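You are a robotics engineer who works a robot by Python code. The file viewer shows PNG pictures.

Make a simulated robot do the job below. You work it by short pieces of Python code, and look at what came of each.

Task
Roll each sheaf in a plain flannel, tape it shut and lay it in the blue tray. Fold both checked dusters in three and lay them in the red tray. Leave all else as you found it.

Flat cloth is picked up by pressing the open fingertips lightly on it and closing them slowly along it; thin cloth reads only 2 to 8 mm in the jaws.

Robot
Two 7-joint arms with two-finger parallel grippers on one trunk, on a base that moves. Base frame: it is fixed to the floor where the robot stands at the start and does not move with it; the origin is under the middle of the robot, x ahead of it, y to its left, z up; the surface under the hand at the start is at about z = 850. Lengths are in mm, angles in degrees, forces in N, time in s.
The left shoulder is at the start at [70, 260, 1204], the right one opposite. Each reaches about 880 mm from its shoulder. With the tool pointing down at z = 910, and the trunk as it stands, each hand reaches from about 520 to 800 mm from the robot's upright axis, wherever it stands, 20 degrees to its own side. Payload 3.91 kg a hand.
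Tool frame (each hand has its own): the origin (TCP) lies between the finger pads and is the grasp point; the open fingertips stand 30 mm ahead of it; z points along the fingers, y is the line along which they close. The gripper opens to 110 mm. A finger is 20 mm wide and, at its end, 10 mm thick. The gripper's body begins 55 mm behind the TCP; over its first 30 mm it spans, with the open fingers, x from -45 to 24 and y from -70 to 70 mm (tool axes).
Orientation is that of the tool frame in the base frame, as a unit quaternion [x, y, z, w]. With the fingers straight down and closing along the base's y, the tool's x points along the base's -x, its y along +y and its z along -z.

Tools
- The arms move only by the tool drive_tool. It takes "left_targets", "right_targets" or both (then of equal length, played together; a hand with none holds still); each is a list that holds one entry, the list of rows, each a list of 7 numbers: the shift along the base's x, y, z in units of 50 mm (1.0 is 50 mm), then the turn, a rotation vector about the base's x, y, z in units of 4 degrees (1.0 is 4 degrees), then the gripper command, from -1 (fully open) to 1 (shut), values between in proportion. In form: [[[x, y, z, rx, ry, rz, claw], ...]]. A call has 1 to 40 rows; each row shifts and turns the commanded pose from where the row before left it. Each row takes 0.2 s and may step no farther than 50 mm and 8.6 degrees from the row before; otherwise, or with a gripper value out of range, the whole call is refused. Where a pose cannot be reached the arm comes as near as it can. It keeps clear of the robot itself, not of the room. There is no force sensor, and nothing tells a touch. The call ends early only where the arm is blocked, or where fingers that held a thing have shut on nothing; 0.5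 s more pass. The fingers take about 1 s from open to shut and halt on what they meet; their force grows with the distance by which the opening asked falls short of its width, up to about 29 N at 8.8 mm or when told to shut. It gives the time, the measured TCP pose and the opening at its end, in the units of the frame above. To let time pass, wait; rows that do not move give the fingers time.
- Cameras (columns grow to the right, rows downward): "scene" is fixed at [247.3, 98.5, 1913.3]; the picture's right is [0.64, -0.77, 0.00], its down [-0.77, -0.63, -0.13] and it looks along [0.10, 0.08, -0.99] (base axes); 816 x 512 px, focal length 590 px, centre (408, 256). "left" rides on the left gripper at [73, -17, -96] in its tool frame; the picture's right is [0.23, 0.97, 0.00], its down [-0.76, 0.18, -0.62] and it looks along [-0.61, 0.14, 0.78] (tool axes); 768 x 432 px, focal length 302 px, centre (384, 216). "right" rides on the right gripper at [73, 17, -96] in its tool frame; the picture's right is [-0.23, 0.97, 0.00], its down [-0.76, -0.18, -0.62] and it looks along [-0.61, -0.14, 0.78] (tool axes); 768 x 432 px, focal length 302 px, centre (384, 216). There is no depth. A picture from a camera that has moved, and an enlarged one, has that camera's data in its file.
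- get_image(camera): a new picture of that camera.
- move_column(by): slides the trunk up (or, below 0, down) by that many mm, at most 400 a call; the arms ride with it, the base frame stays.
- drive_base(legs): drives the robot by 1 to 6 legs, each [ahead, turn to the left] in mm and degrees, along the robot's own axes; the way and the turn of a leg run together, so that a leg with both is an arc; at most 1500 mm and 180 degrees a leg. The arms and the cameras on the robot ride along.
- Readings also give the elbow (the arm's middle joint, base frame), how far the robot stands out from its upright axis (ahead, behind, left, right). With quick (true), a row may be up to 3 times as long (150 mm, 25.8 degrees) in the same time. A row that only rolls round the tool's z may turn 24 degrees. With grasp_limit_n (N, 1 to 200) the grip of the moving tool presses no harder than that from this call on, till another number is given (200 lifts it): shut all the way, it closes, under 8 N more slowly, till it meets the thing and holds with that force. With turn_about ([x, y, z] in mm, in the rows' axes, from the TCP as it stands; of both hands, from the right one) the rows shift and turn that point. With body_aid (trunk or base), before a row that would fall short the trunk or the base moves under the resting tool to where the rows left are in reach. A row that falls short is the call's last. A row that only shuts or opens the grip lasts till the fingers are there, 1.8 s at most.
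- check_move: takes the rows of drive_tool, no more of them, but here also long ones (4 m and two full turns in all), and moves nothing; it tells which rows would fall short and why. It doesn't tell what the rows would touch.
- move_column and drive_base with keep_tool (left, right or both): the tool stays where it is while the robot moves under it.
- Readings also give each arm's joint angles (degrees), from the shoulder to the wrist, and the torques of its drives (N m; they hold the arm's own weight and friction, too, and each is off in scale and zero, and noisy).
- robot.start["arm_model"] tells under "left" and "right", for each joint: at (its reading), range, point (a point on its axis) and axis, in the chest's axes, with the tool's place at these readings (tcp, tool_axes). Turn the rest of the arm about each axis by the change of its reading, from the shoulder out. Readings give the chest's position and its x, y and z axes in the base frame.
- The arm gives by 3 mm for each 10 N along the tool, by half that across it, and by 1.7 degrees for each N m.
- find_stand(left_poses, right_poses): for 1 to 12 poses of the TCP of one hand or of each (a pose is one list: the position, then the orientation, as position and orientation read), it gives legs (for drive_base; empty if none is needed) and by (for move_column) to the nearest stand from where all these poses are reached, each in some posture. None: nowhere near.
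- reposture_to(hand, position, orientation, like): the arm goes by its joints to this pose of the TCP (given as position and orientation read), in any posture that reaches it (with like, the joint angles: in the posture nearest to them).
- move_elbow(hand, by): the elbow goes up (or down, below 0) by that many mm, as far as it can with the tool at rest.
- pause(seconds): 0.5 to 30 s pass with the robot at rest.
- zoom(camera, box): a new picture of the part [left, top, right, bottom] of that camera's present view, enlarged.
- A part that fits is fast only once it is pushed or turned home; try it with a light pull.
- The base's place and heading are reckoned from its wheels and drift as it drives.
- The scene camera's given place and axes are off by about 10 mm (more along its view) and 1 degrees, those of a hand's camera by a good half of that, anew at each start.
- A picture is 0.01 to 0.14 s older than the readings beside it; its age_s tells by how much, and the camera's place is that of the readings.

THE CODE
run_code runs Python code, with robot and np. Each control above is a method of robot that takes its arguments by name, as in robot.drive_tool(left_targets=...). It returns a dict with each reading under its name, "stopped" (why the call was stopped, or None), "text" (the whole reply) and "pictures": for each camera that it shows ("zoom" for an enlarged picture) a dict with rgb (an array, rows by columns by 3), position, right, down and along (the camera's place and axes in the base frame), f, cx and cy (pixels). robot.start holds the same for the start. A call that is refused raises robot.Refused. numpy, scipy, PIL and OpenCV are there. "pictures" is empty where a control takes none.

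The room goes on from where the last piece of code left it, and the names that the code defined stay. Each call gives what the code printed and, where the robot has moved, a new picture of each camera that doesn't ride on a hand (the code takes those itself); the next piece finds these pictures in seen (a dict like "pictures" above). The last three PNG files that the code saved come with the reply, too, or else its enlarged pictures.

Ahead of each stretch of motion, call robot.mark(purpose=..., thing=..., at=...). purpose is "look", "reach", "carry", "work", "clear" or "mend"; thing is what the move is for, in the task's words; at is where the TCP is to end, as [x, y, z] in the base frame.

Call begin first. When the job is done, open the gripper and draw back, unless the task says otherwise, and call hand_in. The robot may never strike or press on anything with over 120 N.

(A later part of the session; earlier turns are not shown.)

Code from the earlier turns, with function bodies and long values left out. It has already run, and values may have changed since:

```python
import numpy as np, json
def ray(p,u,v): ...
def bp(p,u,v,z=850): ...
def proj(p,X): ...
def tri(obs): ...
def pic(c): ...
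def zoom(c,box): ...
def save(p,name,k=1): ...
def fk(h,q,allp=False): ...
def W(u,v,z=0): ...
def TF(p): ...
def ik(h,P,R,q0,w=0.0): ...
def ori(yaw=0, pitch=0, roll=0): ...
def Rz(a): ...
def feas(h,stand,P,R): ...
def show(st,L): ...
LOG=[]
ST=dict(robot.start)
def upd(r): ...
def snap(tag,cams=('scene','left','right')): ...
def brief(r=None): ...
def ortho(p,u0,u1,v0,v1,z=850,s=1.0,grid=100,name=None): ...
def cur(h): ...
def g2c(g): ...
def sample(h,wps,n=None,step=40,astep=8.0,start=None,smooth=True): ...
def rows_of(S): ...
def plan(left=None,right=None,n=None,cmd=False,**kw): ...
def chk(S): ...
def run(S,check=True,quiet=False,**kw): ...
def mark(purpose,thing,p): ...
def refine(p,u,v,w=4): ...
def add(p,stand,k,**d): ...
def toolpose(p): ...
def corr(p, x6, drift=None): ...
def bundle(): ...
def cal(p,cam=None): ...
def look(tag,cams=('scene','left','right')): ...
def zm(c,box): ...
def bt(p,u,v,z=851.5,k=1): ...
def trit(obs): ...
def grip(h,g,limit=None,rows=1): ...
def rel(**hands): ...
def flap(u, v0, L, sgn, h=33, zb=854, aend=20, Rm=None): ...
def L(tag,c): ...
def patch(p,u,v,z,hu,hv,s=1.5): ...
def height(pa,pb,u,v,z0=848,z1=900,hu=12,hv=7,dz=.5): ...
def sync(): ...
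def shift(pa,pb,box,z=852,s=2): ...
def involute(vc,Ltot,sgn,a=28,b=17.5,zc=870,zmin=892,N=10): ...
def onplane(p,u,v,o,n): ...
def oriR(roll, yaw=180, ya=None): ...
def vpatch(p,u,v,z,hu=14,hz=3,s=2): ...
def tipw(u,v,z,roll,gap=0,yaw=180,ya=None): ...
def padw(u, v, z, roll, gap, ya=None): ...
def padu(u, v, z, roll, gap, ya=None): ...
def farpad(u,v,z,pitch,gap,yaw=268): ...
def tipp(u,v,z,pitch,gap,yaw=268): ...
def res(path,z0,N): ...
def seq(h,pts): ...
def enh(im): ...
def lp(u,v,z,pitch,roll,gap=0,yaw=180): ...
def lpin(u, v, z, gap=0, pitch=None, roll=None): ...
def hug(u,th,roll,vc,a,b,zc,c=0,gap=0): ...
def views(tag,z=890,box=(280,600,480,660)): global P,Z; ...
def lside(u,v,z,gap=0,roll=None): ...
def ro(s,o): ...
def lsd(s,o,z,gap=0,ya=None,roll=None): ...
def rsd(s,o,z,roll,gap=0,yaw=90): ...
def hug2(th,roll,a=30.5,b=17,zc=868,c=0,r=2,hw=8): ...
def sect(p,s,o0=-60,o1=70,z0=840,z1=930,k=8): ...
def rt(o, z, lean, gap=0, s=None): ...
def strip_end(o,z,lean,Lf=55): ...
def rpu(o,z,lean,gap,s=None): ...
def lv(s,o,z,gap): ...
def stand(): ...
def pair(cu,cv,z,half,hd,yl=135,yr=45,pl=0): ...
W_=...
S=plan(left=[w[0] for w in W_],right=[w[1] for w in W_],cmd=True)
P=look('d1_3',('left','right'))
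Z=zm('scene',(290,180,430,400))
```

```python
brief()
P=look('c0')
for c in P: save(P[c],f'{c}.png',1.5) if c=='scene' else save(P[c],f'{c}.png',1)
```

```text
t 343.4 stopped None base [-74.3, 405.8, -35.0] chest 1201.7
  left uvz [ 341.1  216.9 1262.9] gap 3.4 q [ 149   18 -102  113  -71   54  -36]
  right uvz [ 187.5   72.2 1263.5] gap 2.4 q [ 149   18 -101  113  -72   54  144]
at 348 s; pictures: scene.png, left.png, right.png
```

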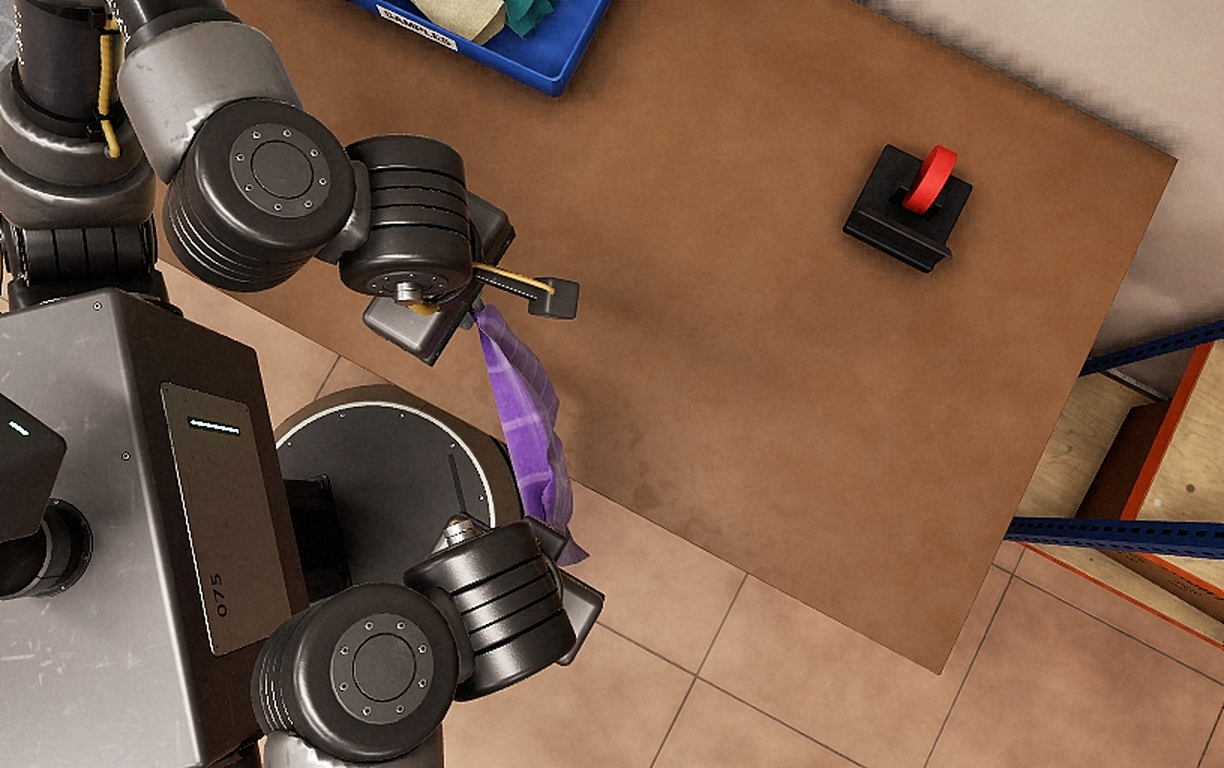

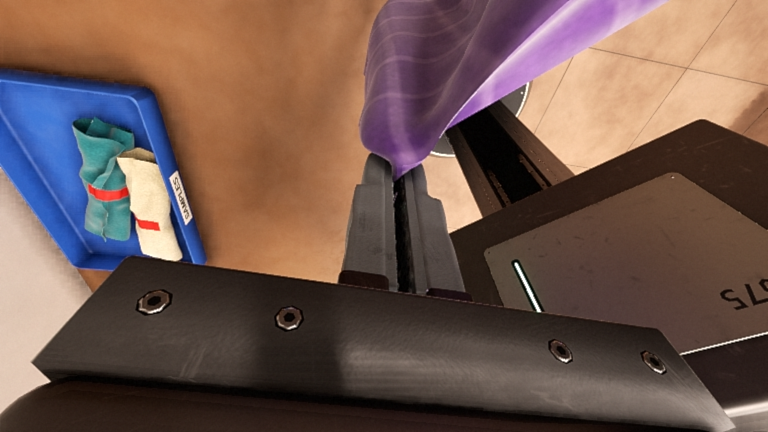

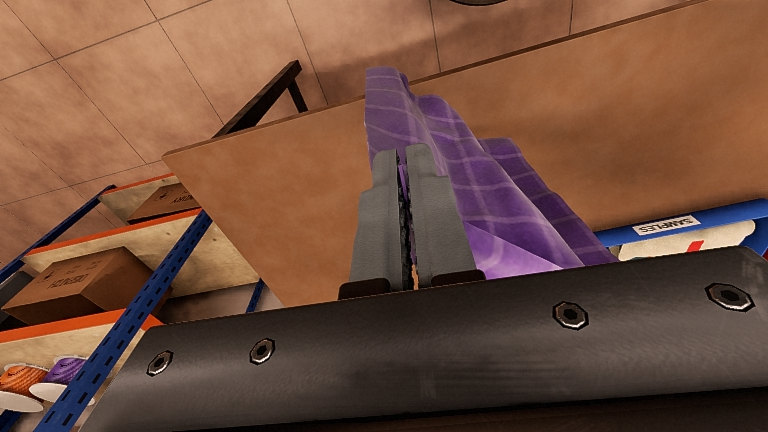

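```python
mark('carry','purple checked duster',(378,412,1263))
a,b=pair(265,142,1268,104,-46.5)
run(plan(left=[a],right=[b],cmd=True,n=1))
r=upd(robot.drive_base(legs=[[0,46.5]]));print(r['stopped']);sync();brief();print(stand())
P=look('c1')
for c in P: save(P[c],f'{c}.png',1.5) if c=='scene' else save(P[c],f'{c}.png',1)
```

```text
left rows 1 at [ 340.3  214.9 1268.4] err [-0.2  1.3  0.4] [-0.3  0.5 -0.2] gap 3.4 q [ 149   17 -102  112  -72   55  -37]
right rows 1 at [ 190.1   73.8 1269. ] err [0.6 3.4 1. ] [-0.  -0.1 -0.1] gap 2.4 q [ 150   17 -102  112  -72   55  143]
None
t 351.9 stopped None base [-70.2, 406.5, 12.3] chest 1202.2
  left uvz [ 380.7  521.6 1268.8] gap 3.1 q [ 150   17 -102  112  -72   55  -37]
  right uvz [ 382.5  315.5 1268.3] gap 2.4 q [ 150   17 -102  112  -72   55  143]
(np.float64(12.252351076208413), np.float64(412.3350214244545), 0.8000000000000007, 1202.2)
at 352 s; pictures: scene, scene.png, left.png, right.png
```

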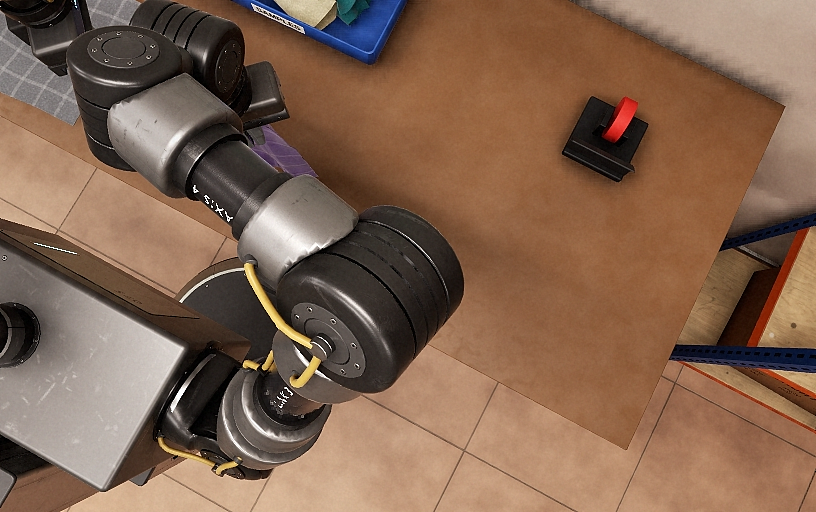

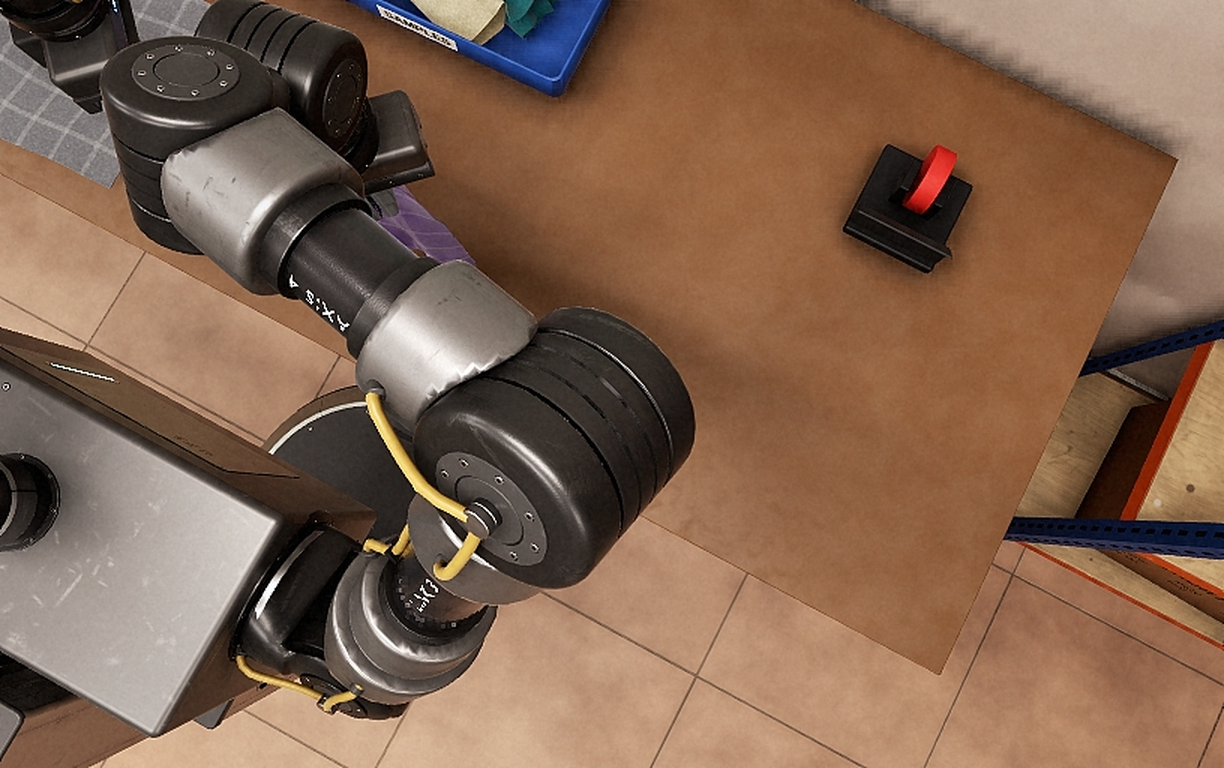

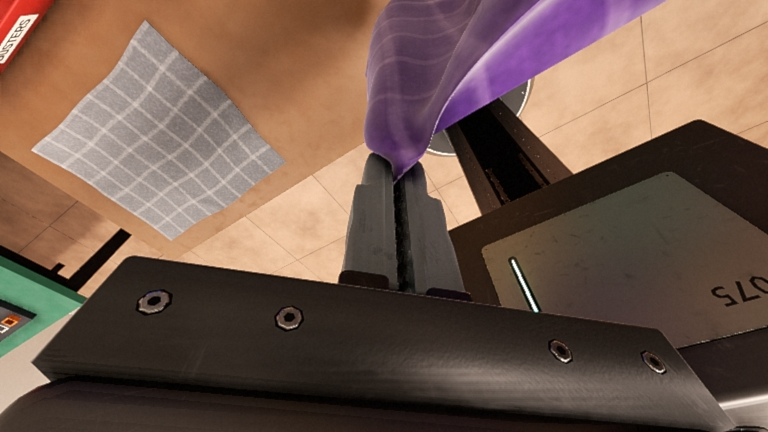

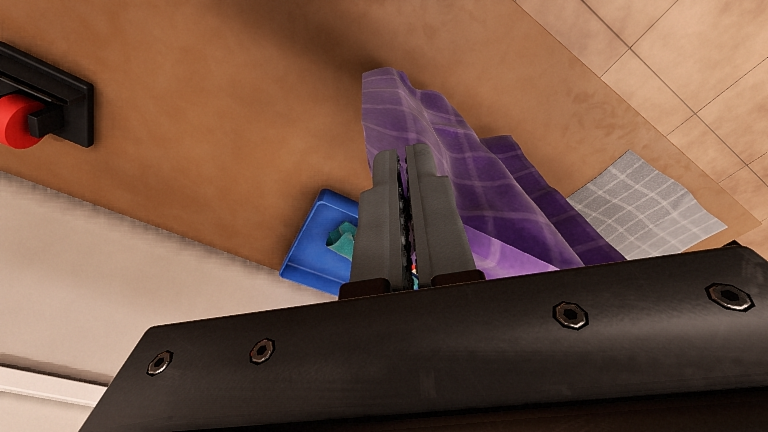

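```python
z=zm('right',[340,40,640,270]);save(z,'z.png',1)
z2=zm('left',[340,0,680,200]);save(z2,'z2.png',1)
```

```text
at 354 s; pictures: z.png, z2.png
```

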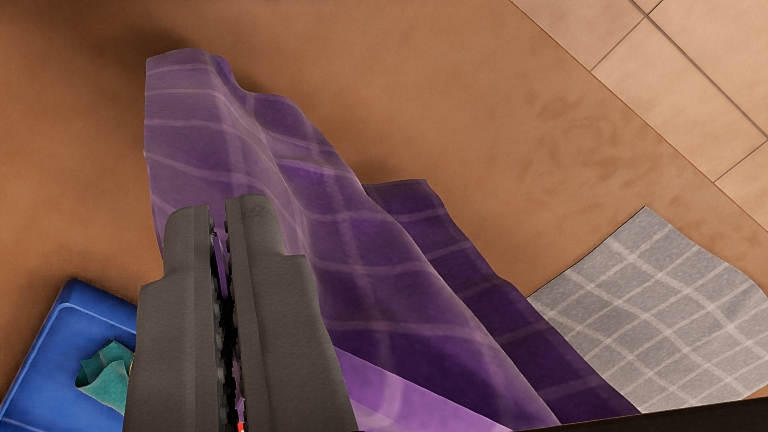

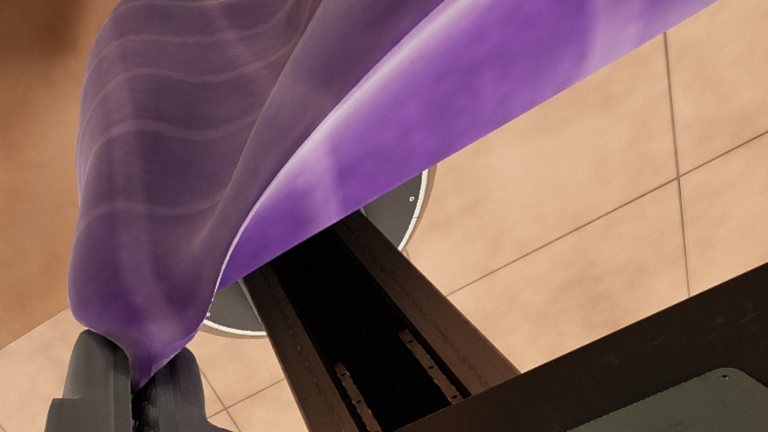

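```python
s0=L('c0','scene');r0=L('c0','right');r1=L('c1','right')
save(dict(s0,rgb=s0['rgb'][290:400,320:420]),'a.png',7)
save(dict(r0,rgb=r0['rgb'][50:170,340:540]),'b.png',5)
print(trit([(s0,588/1.5,556/1.5),(r0,366,68)]))
for z in(860,880,900):
    print(z,[bt(r1,*x,z=z) for x in[(363,73),(390,66),(404,72),(420,91),(440,92),(482,139),(508,135)]])
```

```text
(array([202.4,  33.7, 961.2]), [array([-0.3, -0.4]), array([-0.7, -0.1])])
860 [array([451.9, 305.8, 860. ]), array([421.3, 335.6, 860. ]), array([416.8, 358.4, 860. ]), array([426.4, 396. , 860. ]), array([410.5, 424. , 860. ]), array([433.7, 537.5, 860. ]), array([403.8, 570.5, 860. ])]
880 [array([446.9, 304.3, 880. ]), array([417.5, 332.9, 880. ]), array([413.3, 354.8, 880. ]), array([422.4, 391. , 880. ]), array([407.2, 417.8, 880. ]), array([429.5, 526.8, 880. ]), array([400.8, 558.5, 880. ])]
900 [array([441.9, 302.9, 900. ]), array([413.8, 330.3, 900. ]), array([409.7, 351.3, 900. ]), array([418.5, 385.9, 900. ]), array([403.9, 411.6, 900. ]), array([425.2, 516.1, 900. ]), array([397.7, 546.4, 900. ])]
at 354 s; pictures: a.png, b.png
```

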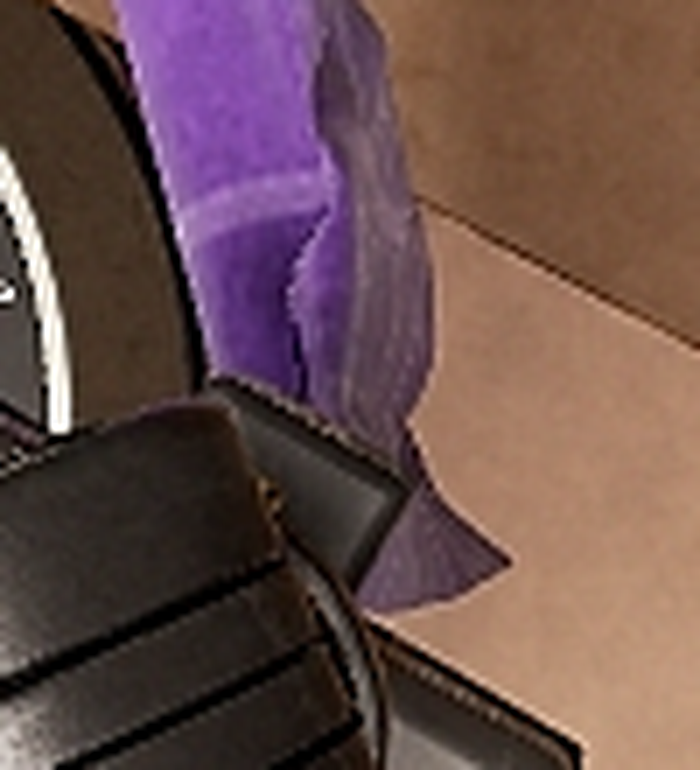

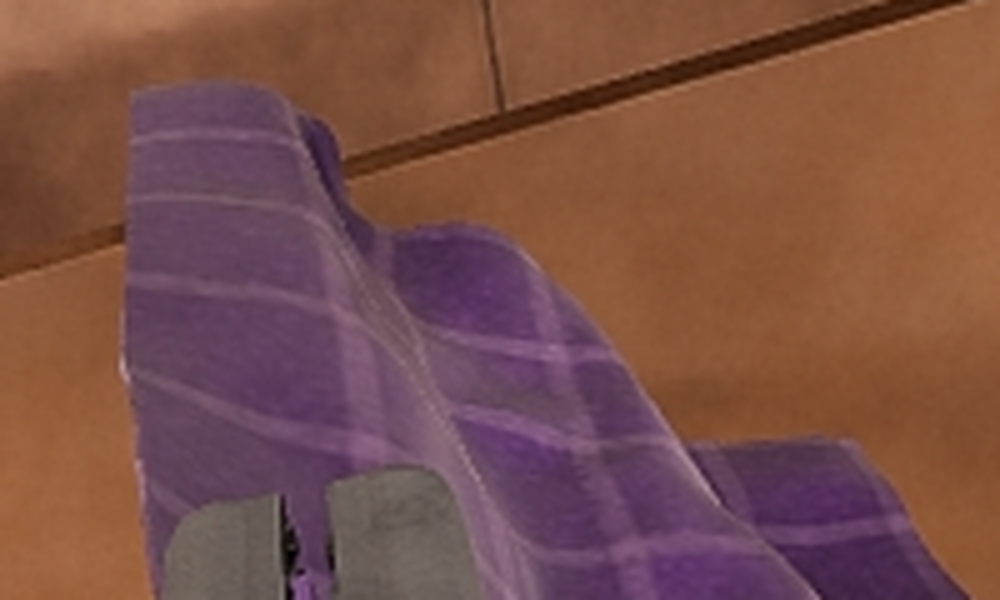

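```python
cv_=418
W_=[pair(318,cv_,1262,103,0),pair(322,cv_,1225,103,0),pair(352,cv_,1190,103,0)]
S=plan(left=[w[0] for w in W_],right=[w[1] for w in W_],cmd=True,step=20)
print(chk(S))
```

```text
every row is in reach
at 354 s; pictures: scene
```

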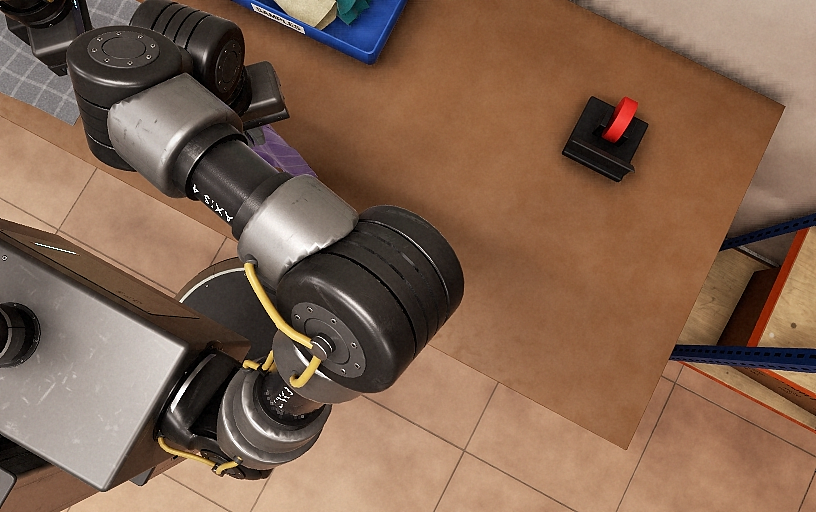

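```python
mark('work','purple checked duster',(350,418,1188))
W_=[pair(318,cv_,1252,103,0),pair(320,cv_,1218,103,0),pair(352,cv_,1188,103,0)]
S=plan(left=[w[0] for w in W_],right=[w[1] for w in W_],cmd=True,step=20)
run(S)
P=look('c2')
for c in ('left','right'): save(P[c],f'{c}.png',1.3)
```

```text
left rows 8 at [ 352.2  521.  1187.9] err [ 0.2  0.  -0.1] [-0.4  0.1 -0.2] gap 3.1 q [140  19 -96 128 -65  43 -20]
right rows 8 at [ 352.4  314.3 1188.3] err [ 0.4 -0.7  0.3] [ 0.3 -0.  -0.4] gap 2.4 q [141  20 -96 128 -65  43 162]
at 356 s; pictures: scene, left.png, right.png
```

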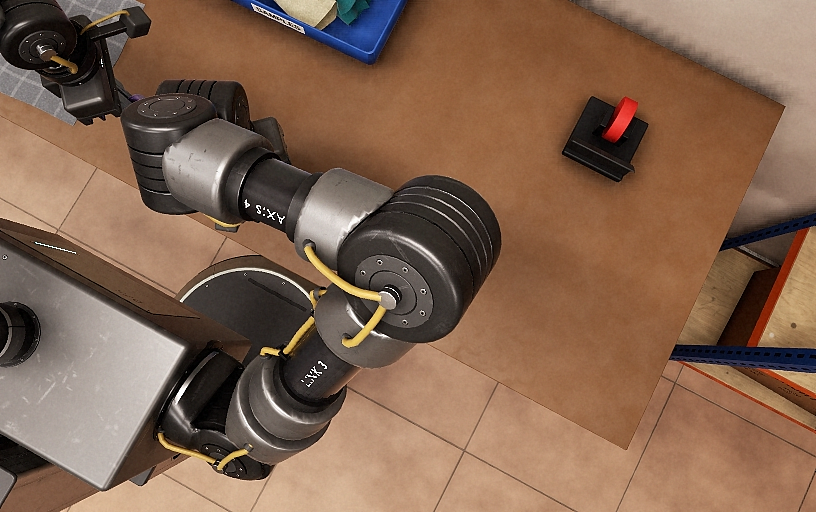

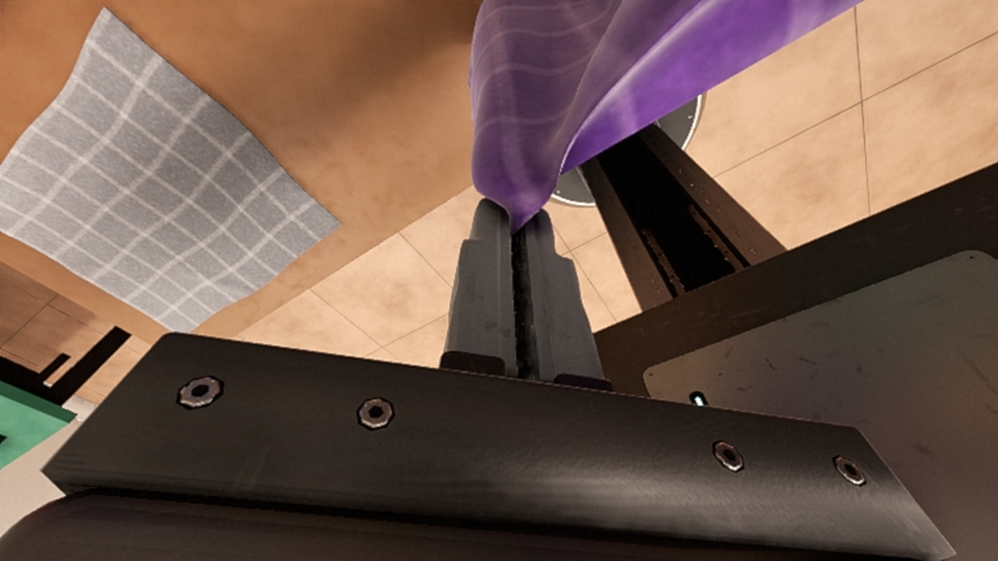

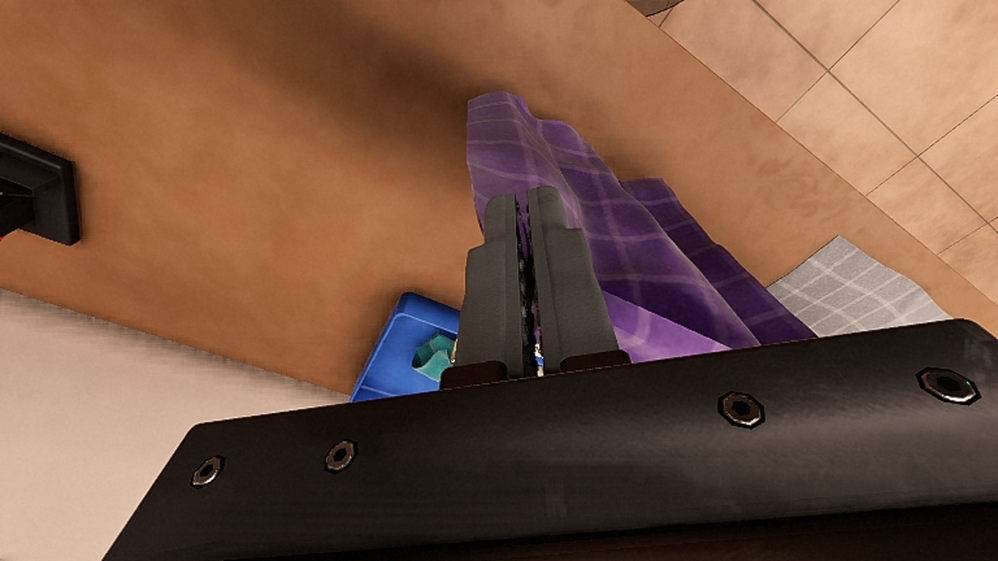

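```python
z=zm('right',[300,30,600,230]);save(z,'z.png',1.4)
print([ (p['tag'],p['cam']) for p in LOG][-60:])
```

```text
[('c2_24', 'right'), ('c2_25', 'left'), ('c2_25', 'right'), ('c2_26', 'left'), ('c2_26', 'right'), ('c2_27', 'left'), ('c2_27', 'right'), ('c2_28', 'left'), ('c2_28', 'right'), ('c2_29', 'left'), ('c2_29', 'right'), ('c2_30', 'left'), ('c2_30', 'right'), ('c2_31', 'left'), ('c2_31', 'right'), ('c2_32', 'left'), ('c2_32', 'right'), ('c2_33', 'left'), ('c2_33', 'right'), ('t2_0', 'left'), ('t2_0', 'right'), ('t2_1', 'right'), ('t2_2', 'left'), ('t2_3', 'left'), ('t2_3', 'right'), ('t2_4', 'left'), ('t2_4', 'right'), ('t2_5', 'left'), ('t2_5', 'right'), ('t2_6', 'left'), ('t2_6', 'right'), ('t2_7', 'left'), ('t2_7', 'right'), ('t2_8', 'left'), ('t2_8', 'right'), ('p2_0', 'left'), ('p2_0', 'right'), ('p2_1', 'left'), ('p2_1', 'right'), ('p2_2', 'left'), ('p2_2', 'right'), ('p2_3', 'left'), ('p2_4', 'left'), ('d1_0', 'left'), ('d1_0', 'right'), ('d1_1', 'left'), ('d1_1', 'right'), ('d1_2', 'left'), ('d1_2', 'right'), ('d1_3', 'left'), ('d1_3', 'right'), ('c0', 'scene'), ('c0', 'left'), ('c0', 'right'), ('c1', 'scene'), ('c1', 'left'), ('c1', 'right'), ('c2', 'scene'), ('c2', 'left'), ('c2', 'right')]
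at 360 s; pictures: z.png
```

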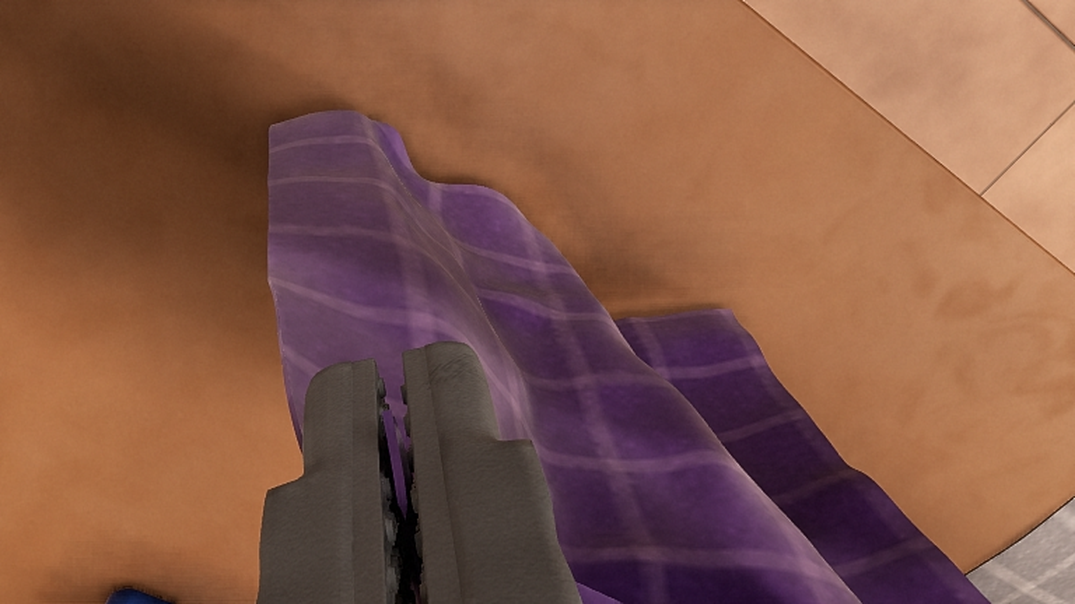

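```python
print([ (p['tag'],p['cam']) for p in LOG if p['cam']=='scene'])
p=cal([p for p in LOG if p['cam']=='scene'][0])
ortho(p,250,980,-420,500,z=852,s=1.2,grid=50,name='o.png');
```

```text
[('start', 'scene'), ('drive', 'scene'), ('face', 'scene'), ('pre', 'scene'), ('prepinch', 'scene'), ('pinch', 'scene'), ('overA', 'scene'), ('relA', 'scene'), ('sweepA', 'scene'), ('hem1', 'scene'), ('hem2', 'scene'), ('afterA', 'scene'), ('turned', 'scene'), ('pinchB', 'scene'), ('pinchB2', 'scene'), ('overB', 'scene'), ('relB1', 'scene'), ('corner1', 'scene'), ('corner2', 'scene'), ('overB2', 'scene'), ('relB2', 'scene'), ('strokeB', 'scene'), ('relB3', 'scene'), ('relB4', 'scene'), ('relB5', 'scene'), ('tape0', 'scene'), ('tape3', 'scene'), ('tapeAt', 'scene'), ('tapeOn1', 'scene'), ('tapeOn2', 'scene'), ('tapeOn3', 'scene'), ('tapeOn4', 'scene'), ('tapeOn5', 'scene'), ('tapeOn6', 'scene'), ('tapeOn7', 'scene'), ('tapeOn8', 'scene'), ('tapeOn10', 'scene'), ('taped', 'scene'), ('tray5', 'scene'), ('tray6', 'scene'), ('tray7', 'scene'), ('tray8', 'scene'), ('tray9', 'scene'), ('tray11', 'scene'), ('orange0', 'scene'), ('orange1', 'scene'), ('c2_0', 'scene'), ('c2_1', 'scene'), ('c2_2', 'scene'), ('c0', 'scene'), ('c1', 'scene'), ('c2', 'scene')]
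at 360 s; pictures: o.png
```

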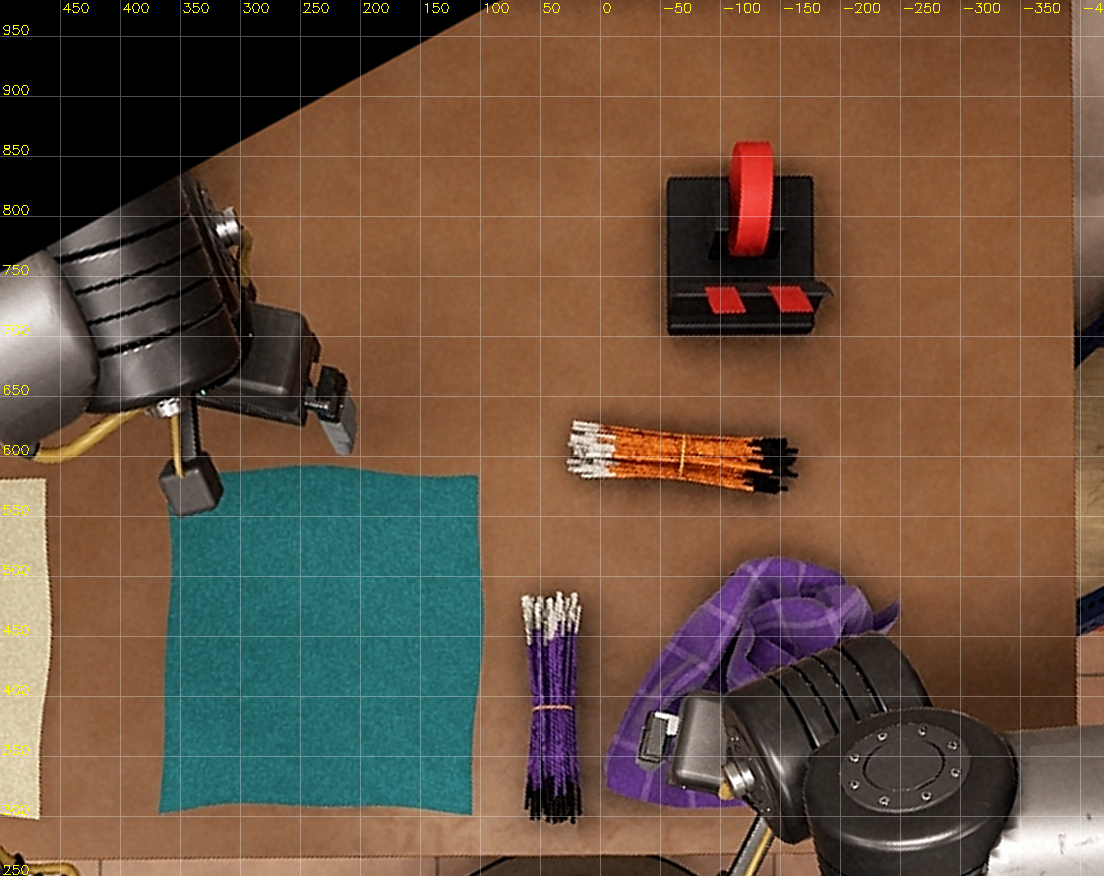

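```python
def lay(W_,tag,step=20,k=1.4,box=[280,0,620,230]):
    S=plan(left=[w[0] for w in W_],right=[w[1] for w in W_],cmd=True,step=step)
    run(S)
    P=look(tag,('left','right'))
    z=zm('right',box);save(z,'z.png',k)
    return P
mark('work','purple checked duster',(364,418,1162))
P=lay([pair(364,cv_,1162,103,0)],'e0')
```

```text
left rows 2 at [ 363.5  520.5 1163.1] err [-0.5 -0.5  1.1] [-0.4 -0.  -0.2] gap 3.1 q [137  18 -98 128 -65  39 -20]
right rows 2 at [ 363.4  313.7 1162.5] err [-0.6 -1.3  0.5] [ 0.3 -0.  -0.3] gap 2.4 q [137  19 -98 129 -65  39 162]
at 361 s; pictures: scene, z.png
```

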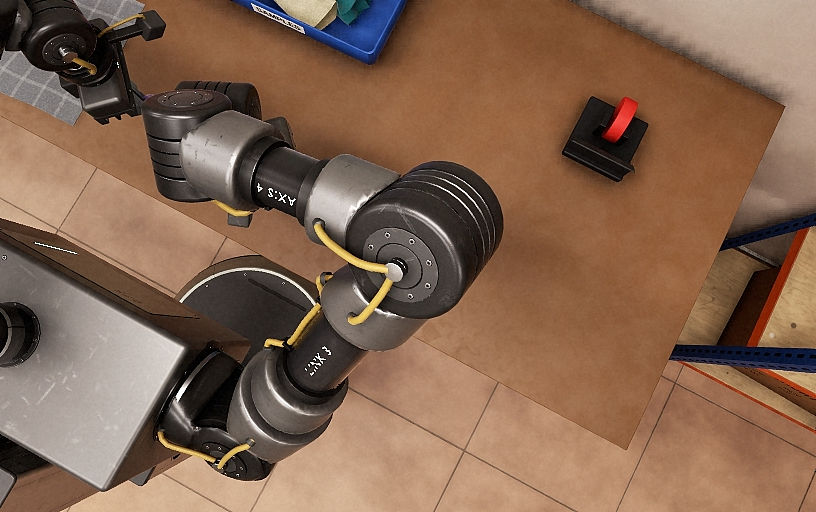

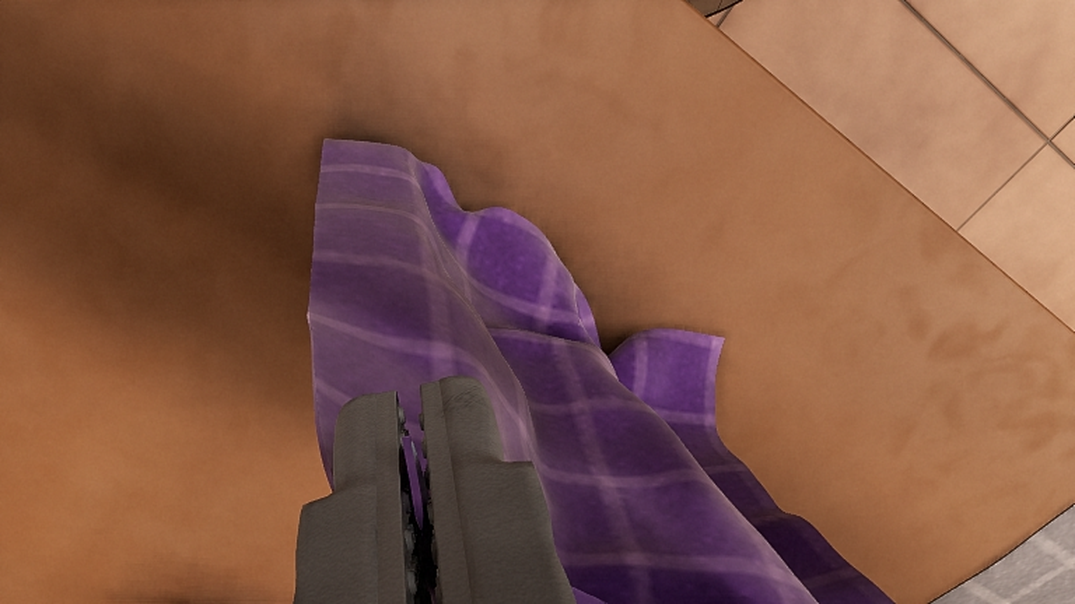

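```python
W_=[pair(325,cv_,1186,103,0,130,50),pair(296,cv_,1194,103,0,126,54),pair(312,cv_,1182,103,0,128,52),pair(352,cv_,1175,103,0,132,48),pair(395,cv_,1166,103,0)]
S=plan(left=[w[0] for w in W_],right=[w[1] for w in W_],cmd=True,step=18)
print(chk(S))
```

```text
every row is in reach
at 362 s; pictures: scene
```

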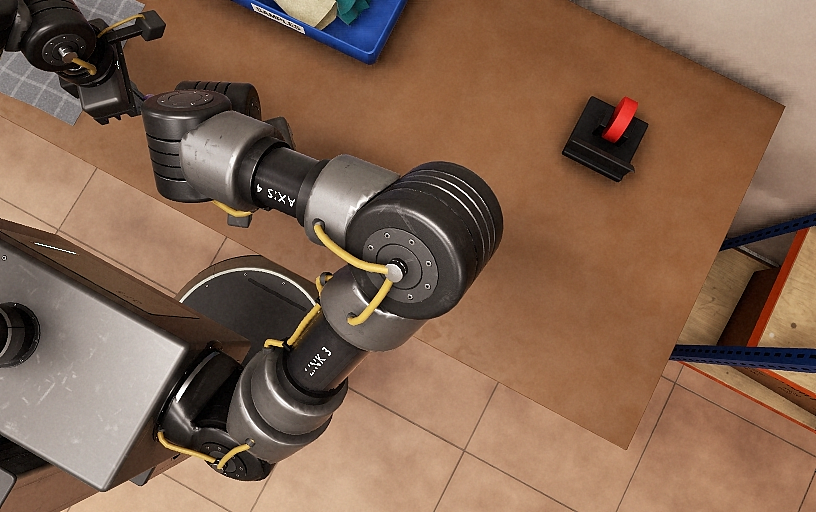

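```python
mark('work','purple checked duster',(395,418,1166))
P=lay(W_,'e1',step=18)
save(P['left'],'l.png',1.2)
```

```text
left rows 11 at [ 394.9  520.1 1166.3] err [-0.1 -0.9  0.3] [-0.3  0.2 -0.5] gap 3.1 q [ 136   18 -101  122  -68   39  -28]
right rows 11 at [ 395.   314.  1166.5] err [ 0.  -1.   0.5] [-0.  -0.3 -0.2] gap 2.4 q [ 137   18 -102  123  -67   39  154]
at 365 s; pictures: scene, z.png, l.png
```

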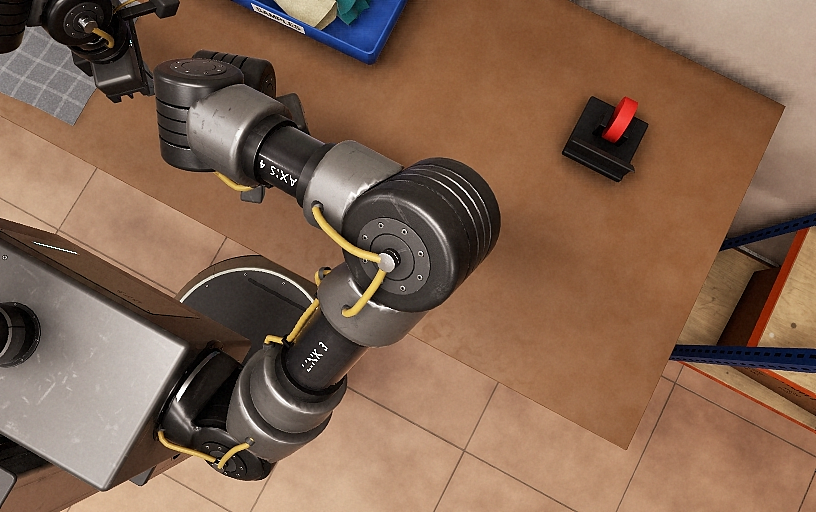

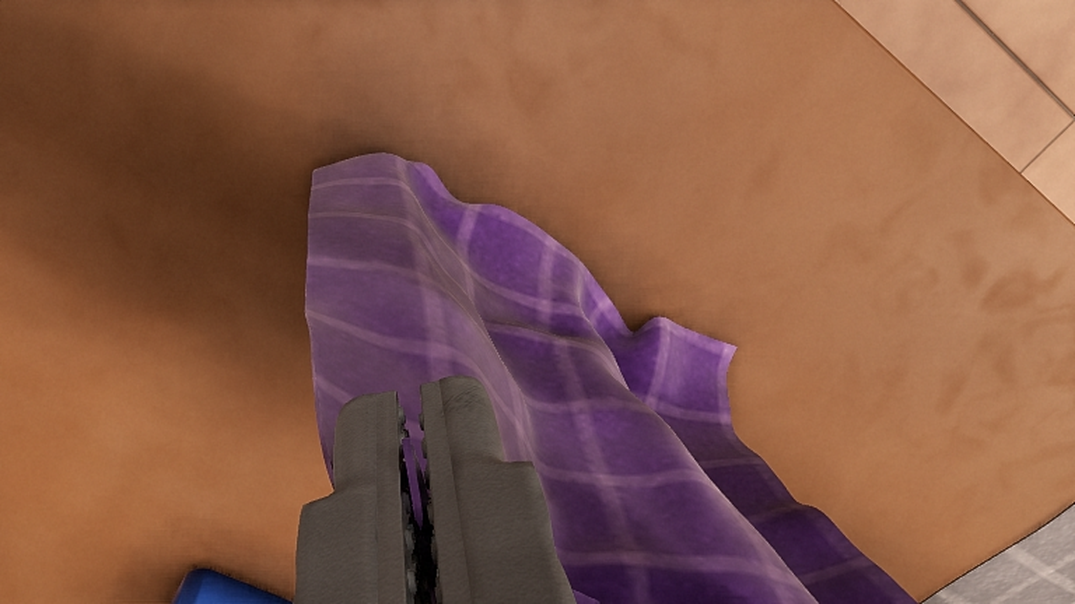

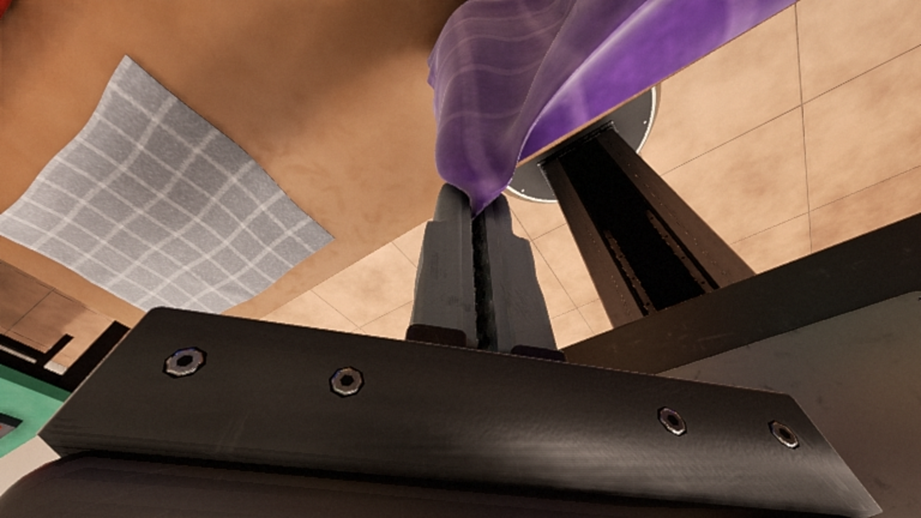

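```python
p=P['right']
def zp(x,y,box=[280,0,620,230],k=1.4,Wd=768):
    # zoom picture pixel -> full picture pixel
    return x,y
z=zm('right',[280,0,620,230])
print([bt(z,x,y,z=853,k=1.4) for x,y in[(313,171),(380,153),(425,165),(465,203),(500,206),(570,255),(630,330),(660,318),(736,347)]])
ortho(p,250,700,200,700,z=853,s=1.6,grid=50,name='o.png');
```

```text
[array([433.1, 294.3, 853. ]), array([410.2, 317. , 853. ]), array([403.5, 337.6, 853. ]), array([407.2, 363.3, 853. ]), array([399.5, 378.4, 853. ]), array([399.5, 422.2, 853. ]), array([412.7, 474.8, 853. ]), array([399.6, 483.5, 853. ]), array([389.9, 529.6, 853. ])]
at 366 s; pictures: o.png
```

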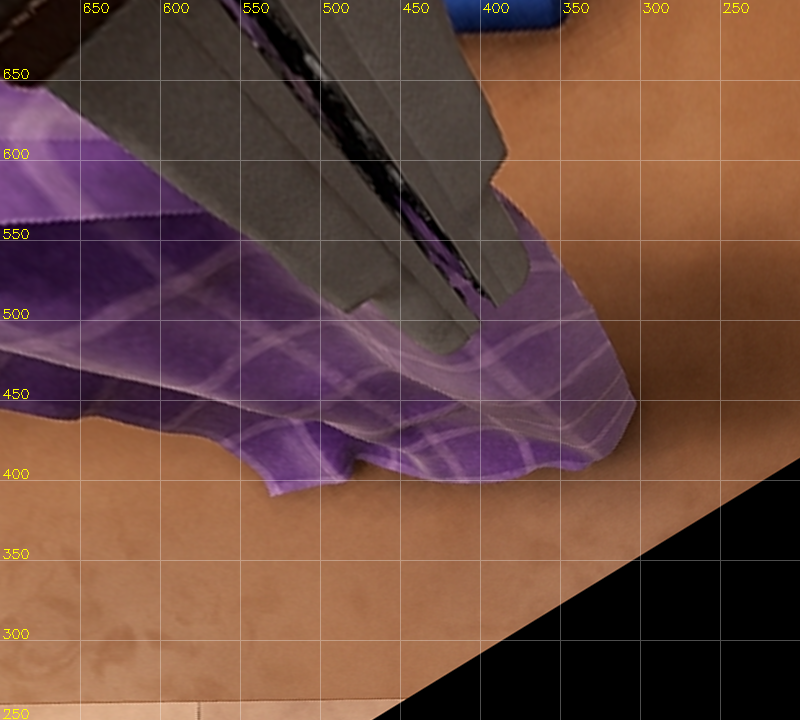

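```python
mark('work','purple checked duster',(425,418,1112))
P=lay([pair(404,cv_,1140,103,0),pair(425,cv_,1112,103,0)],'e2',step=18,box=[260,0,660,260])
save(P['left'],'l.png',1.2)
ortho(P['right'],250,700,200,700,z=853,s=1.6,grid=50,name='o.png');
```

```text
left rows 4 at [ 424.8  520.5 1113.1] err [-0.2 -0.5  1.1] [-0.3  0.2 -0.5] gap 3.1 q [ 130   16 -106  120  -66   31  -31]
right rows 4 at [ 424.8  314.  1113. ] err [-0.2 -1.   1. ] [ 0.1 -0.3 -0.2] gap 2.4 q [ 130   17 -106  121  -66   30  152]
at 368 s; pictures: scene, z.png, l.png, o.png
```

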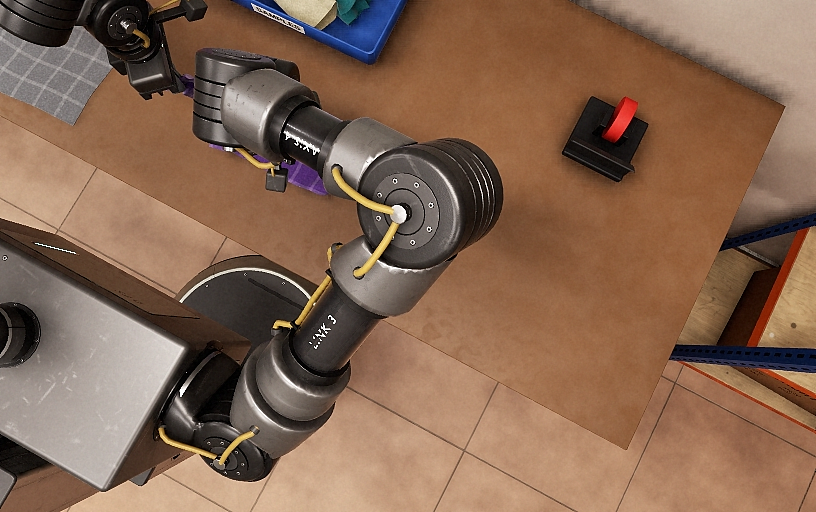

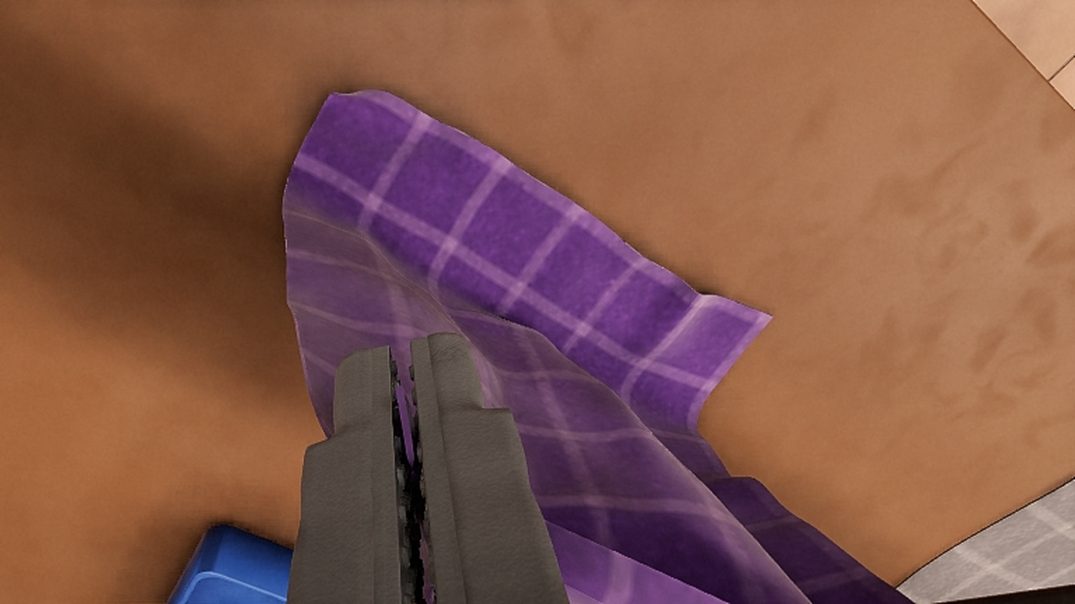

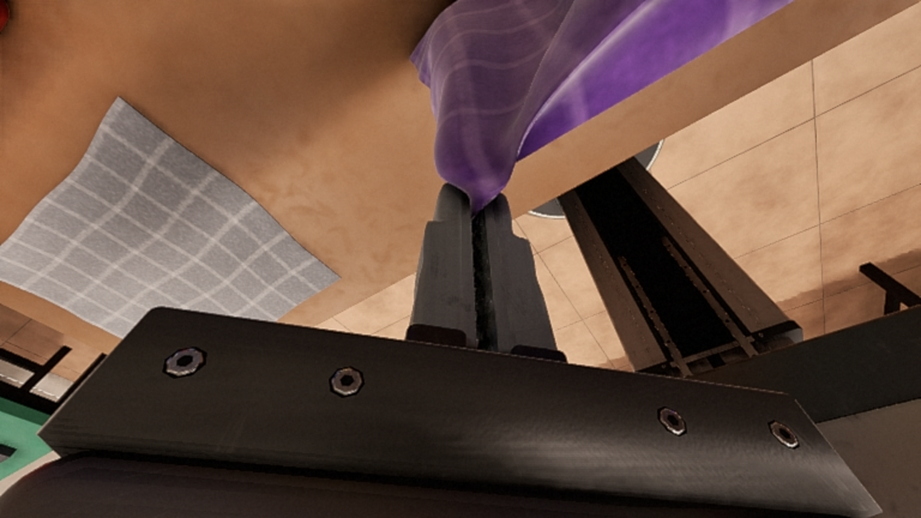

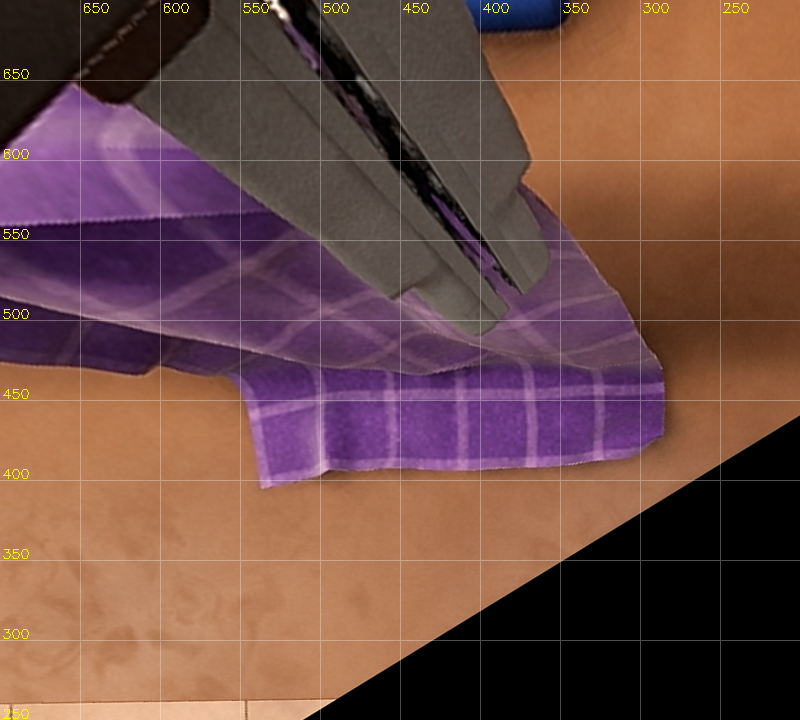

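```python
mark('work','purple checked duster',(578,416,982))
P=lay([pair(500,417,1050,103,0),pair(578,416,982,103,0)],'e3',step=25,box=[200,0,768,320])
save(P['left'],'l.png',1.2)
ortho(P['right'],300,750,200,700,z=853,s=1.6,grid=50,name='o.png');
```

```text
left rows 9 at [577.6 517.4 983.9] err [-0.4 -1.6  1.9] [-0.2  0.1 -0.2] gap 3.1 q [ 113    6 -123   86  -61   25  -57]
right rows 9 at [577.6 312.8 983.2] err [-0.4 -0.2  1.2] [ 0.2  0.1 -0.2] gap 2.4 q [ 113    8 -123   88  -61   24  125]
at 371 s; pictures: scene, z.png, l.png, o.png
```

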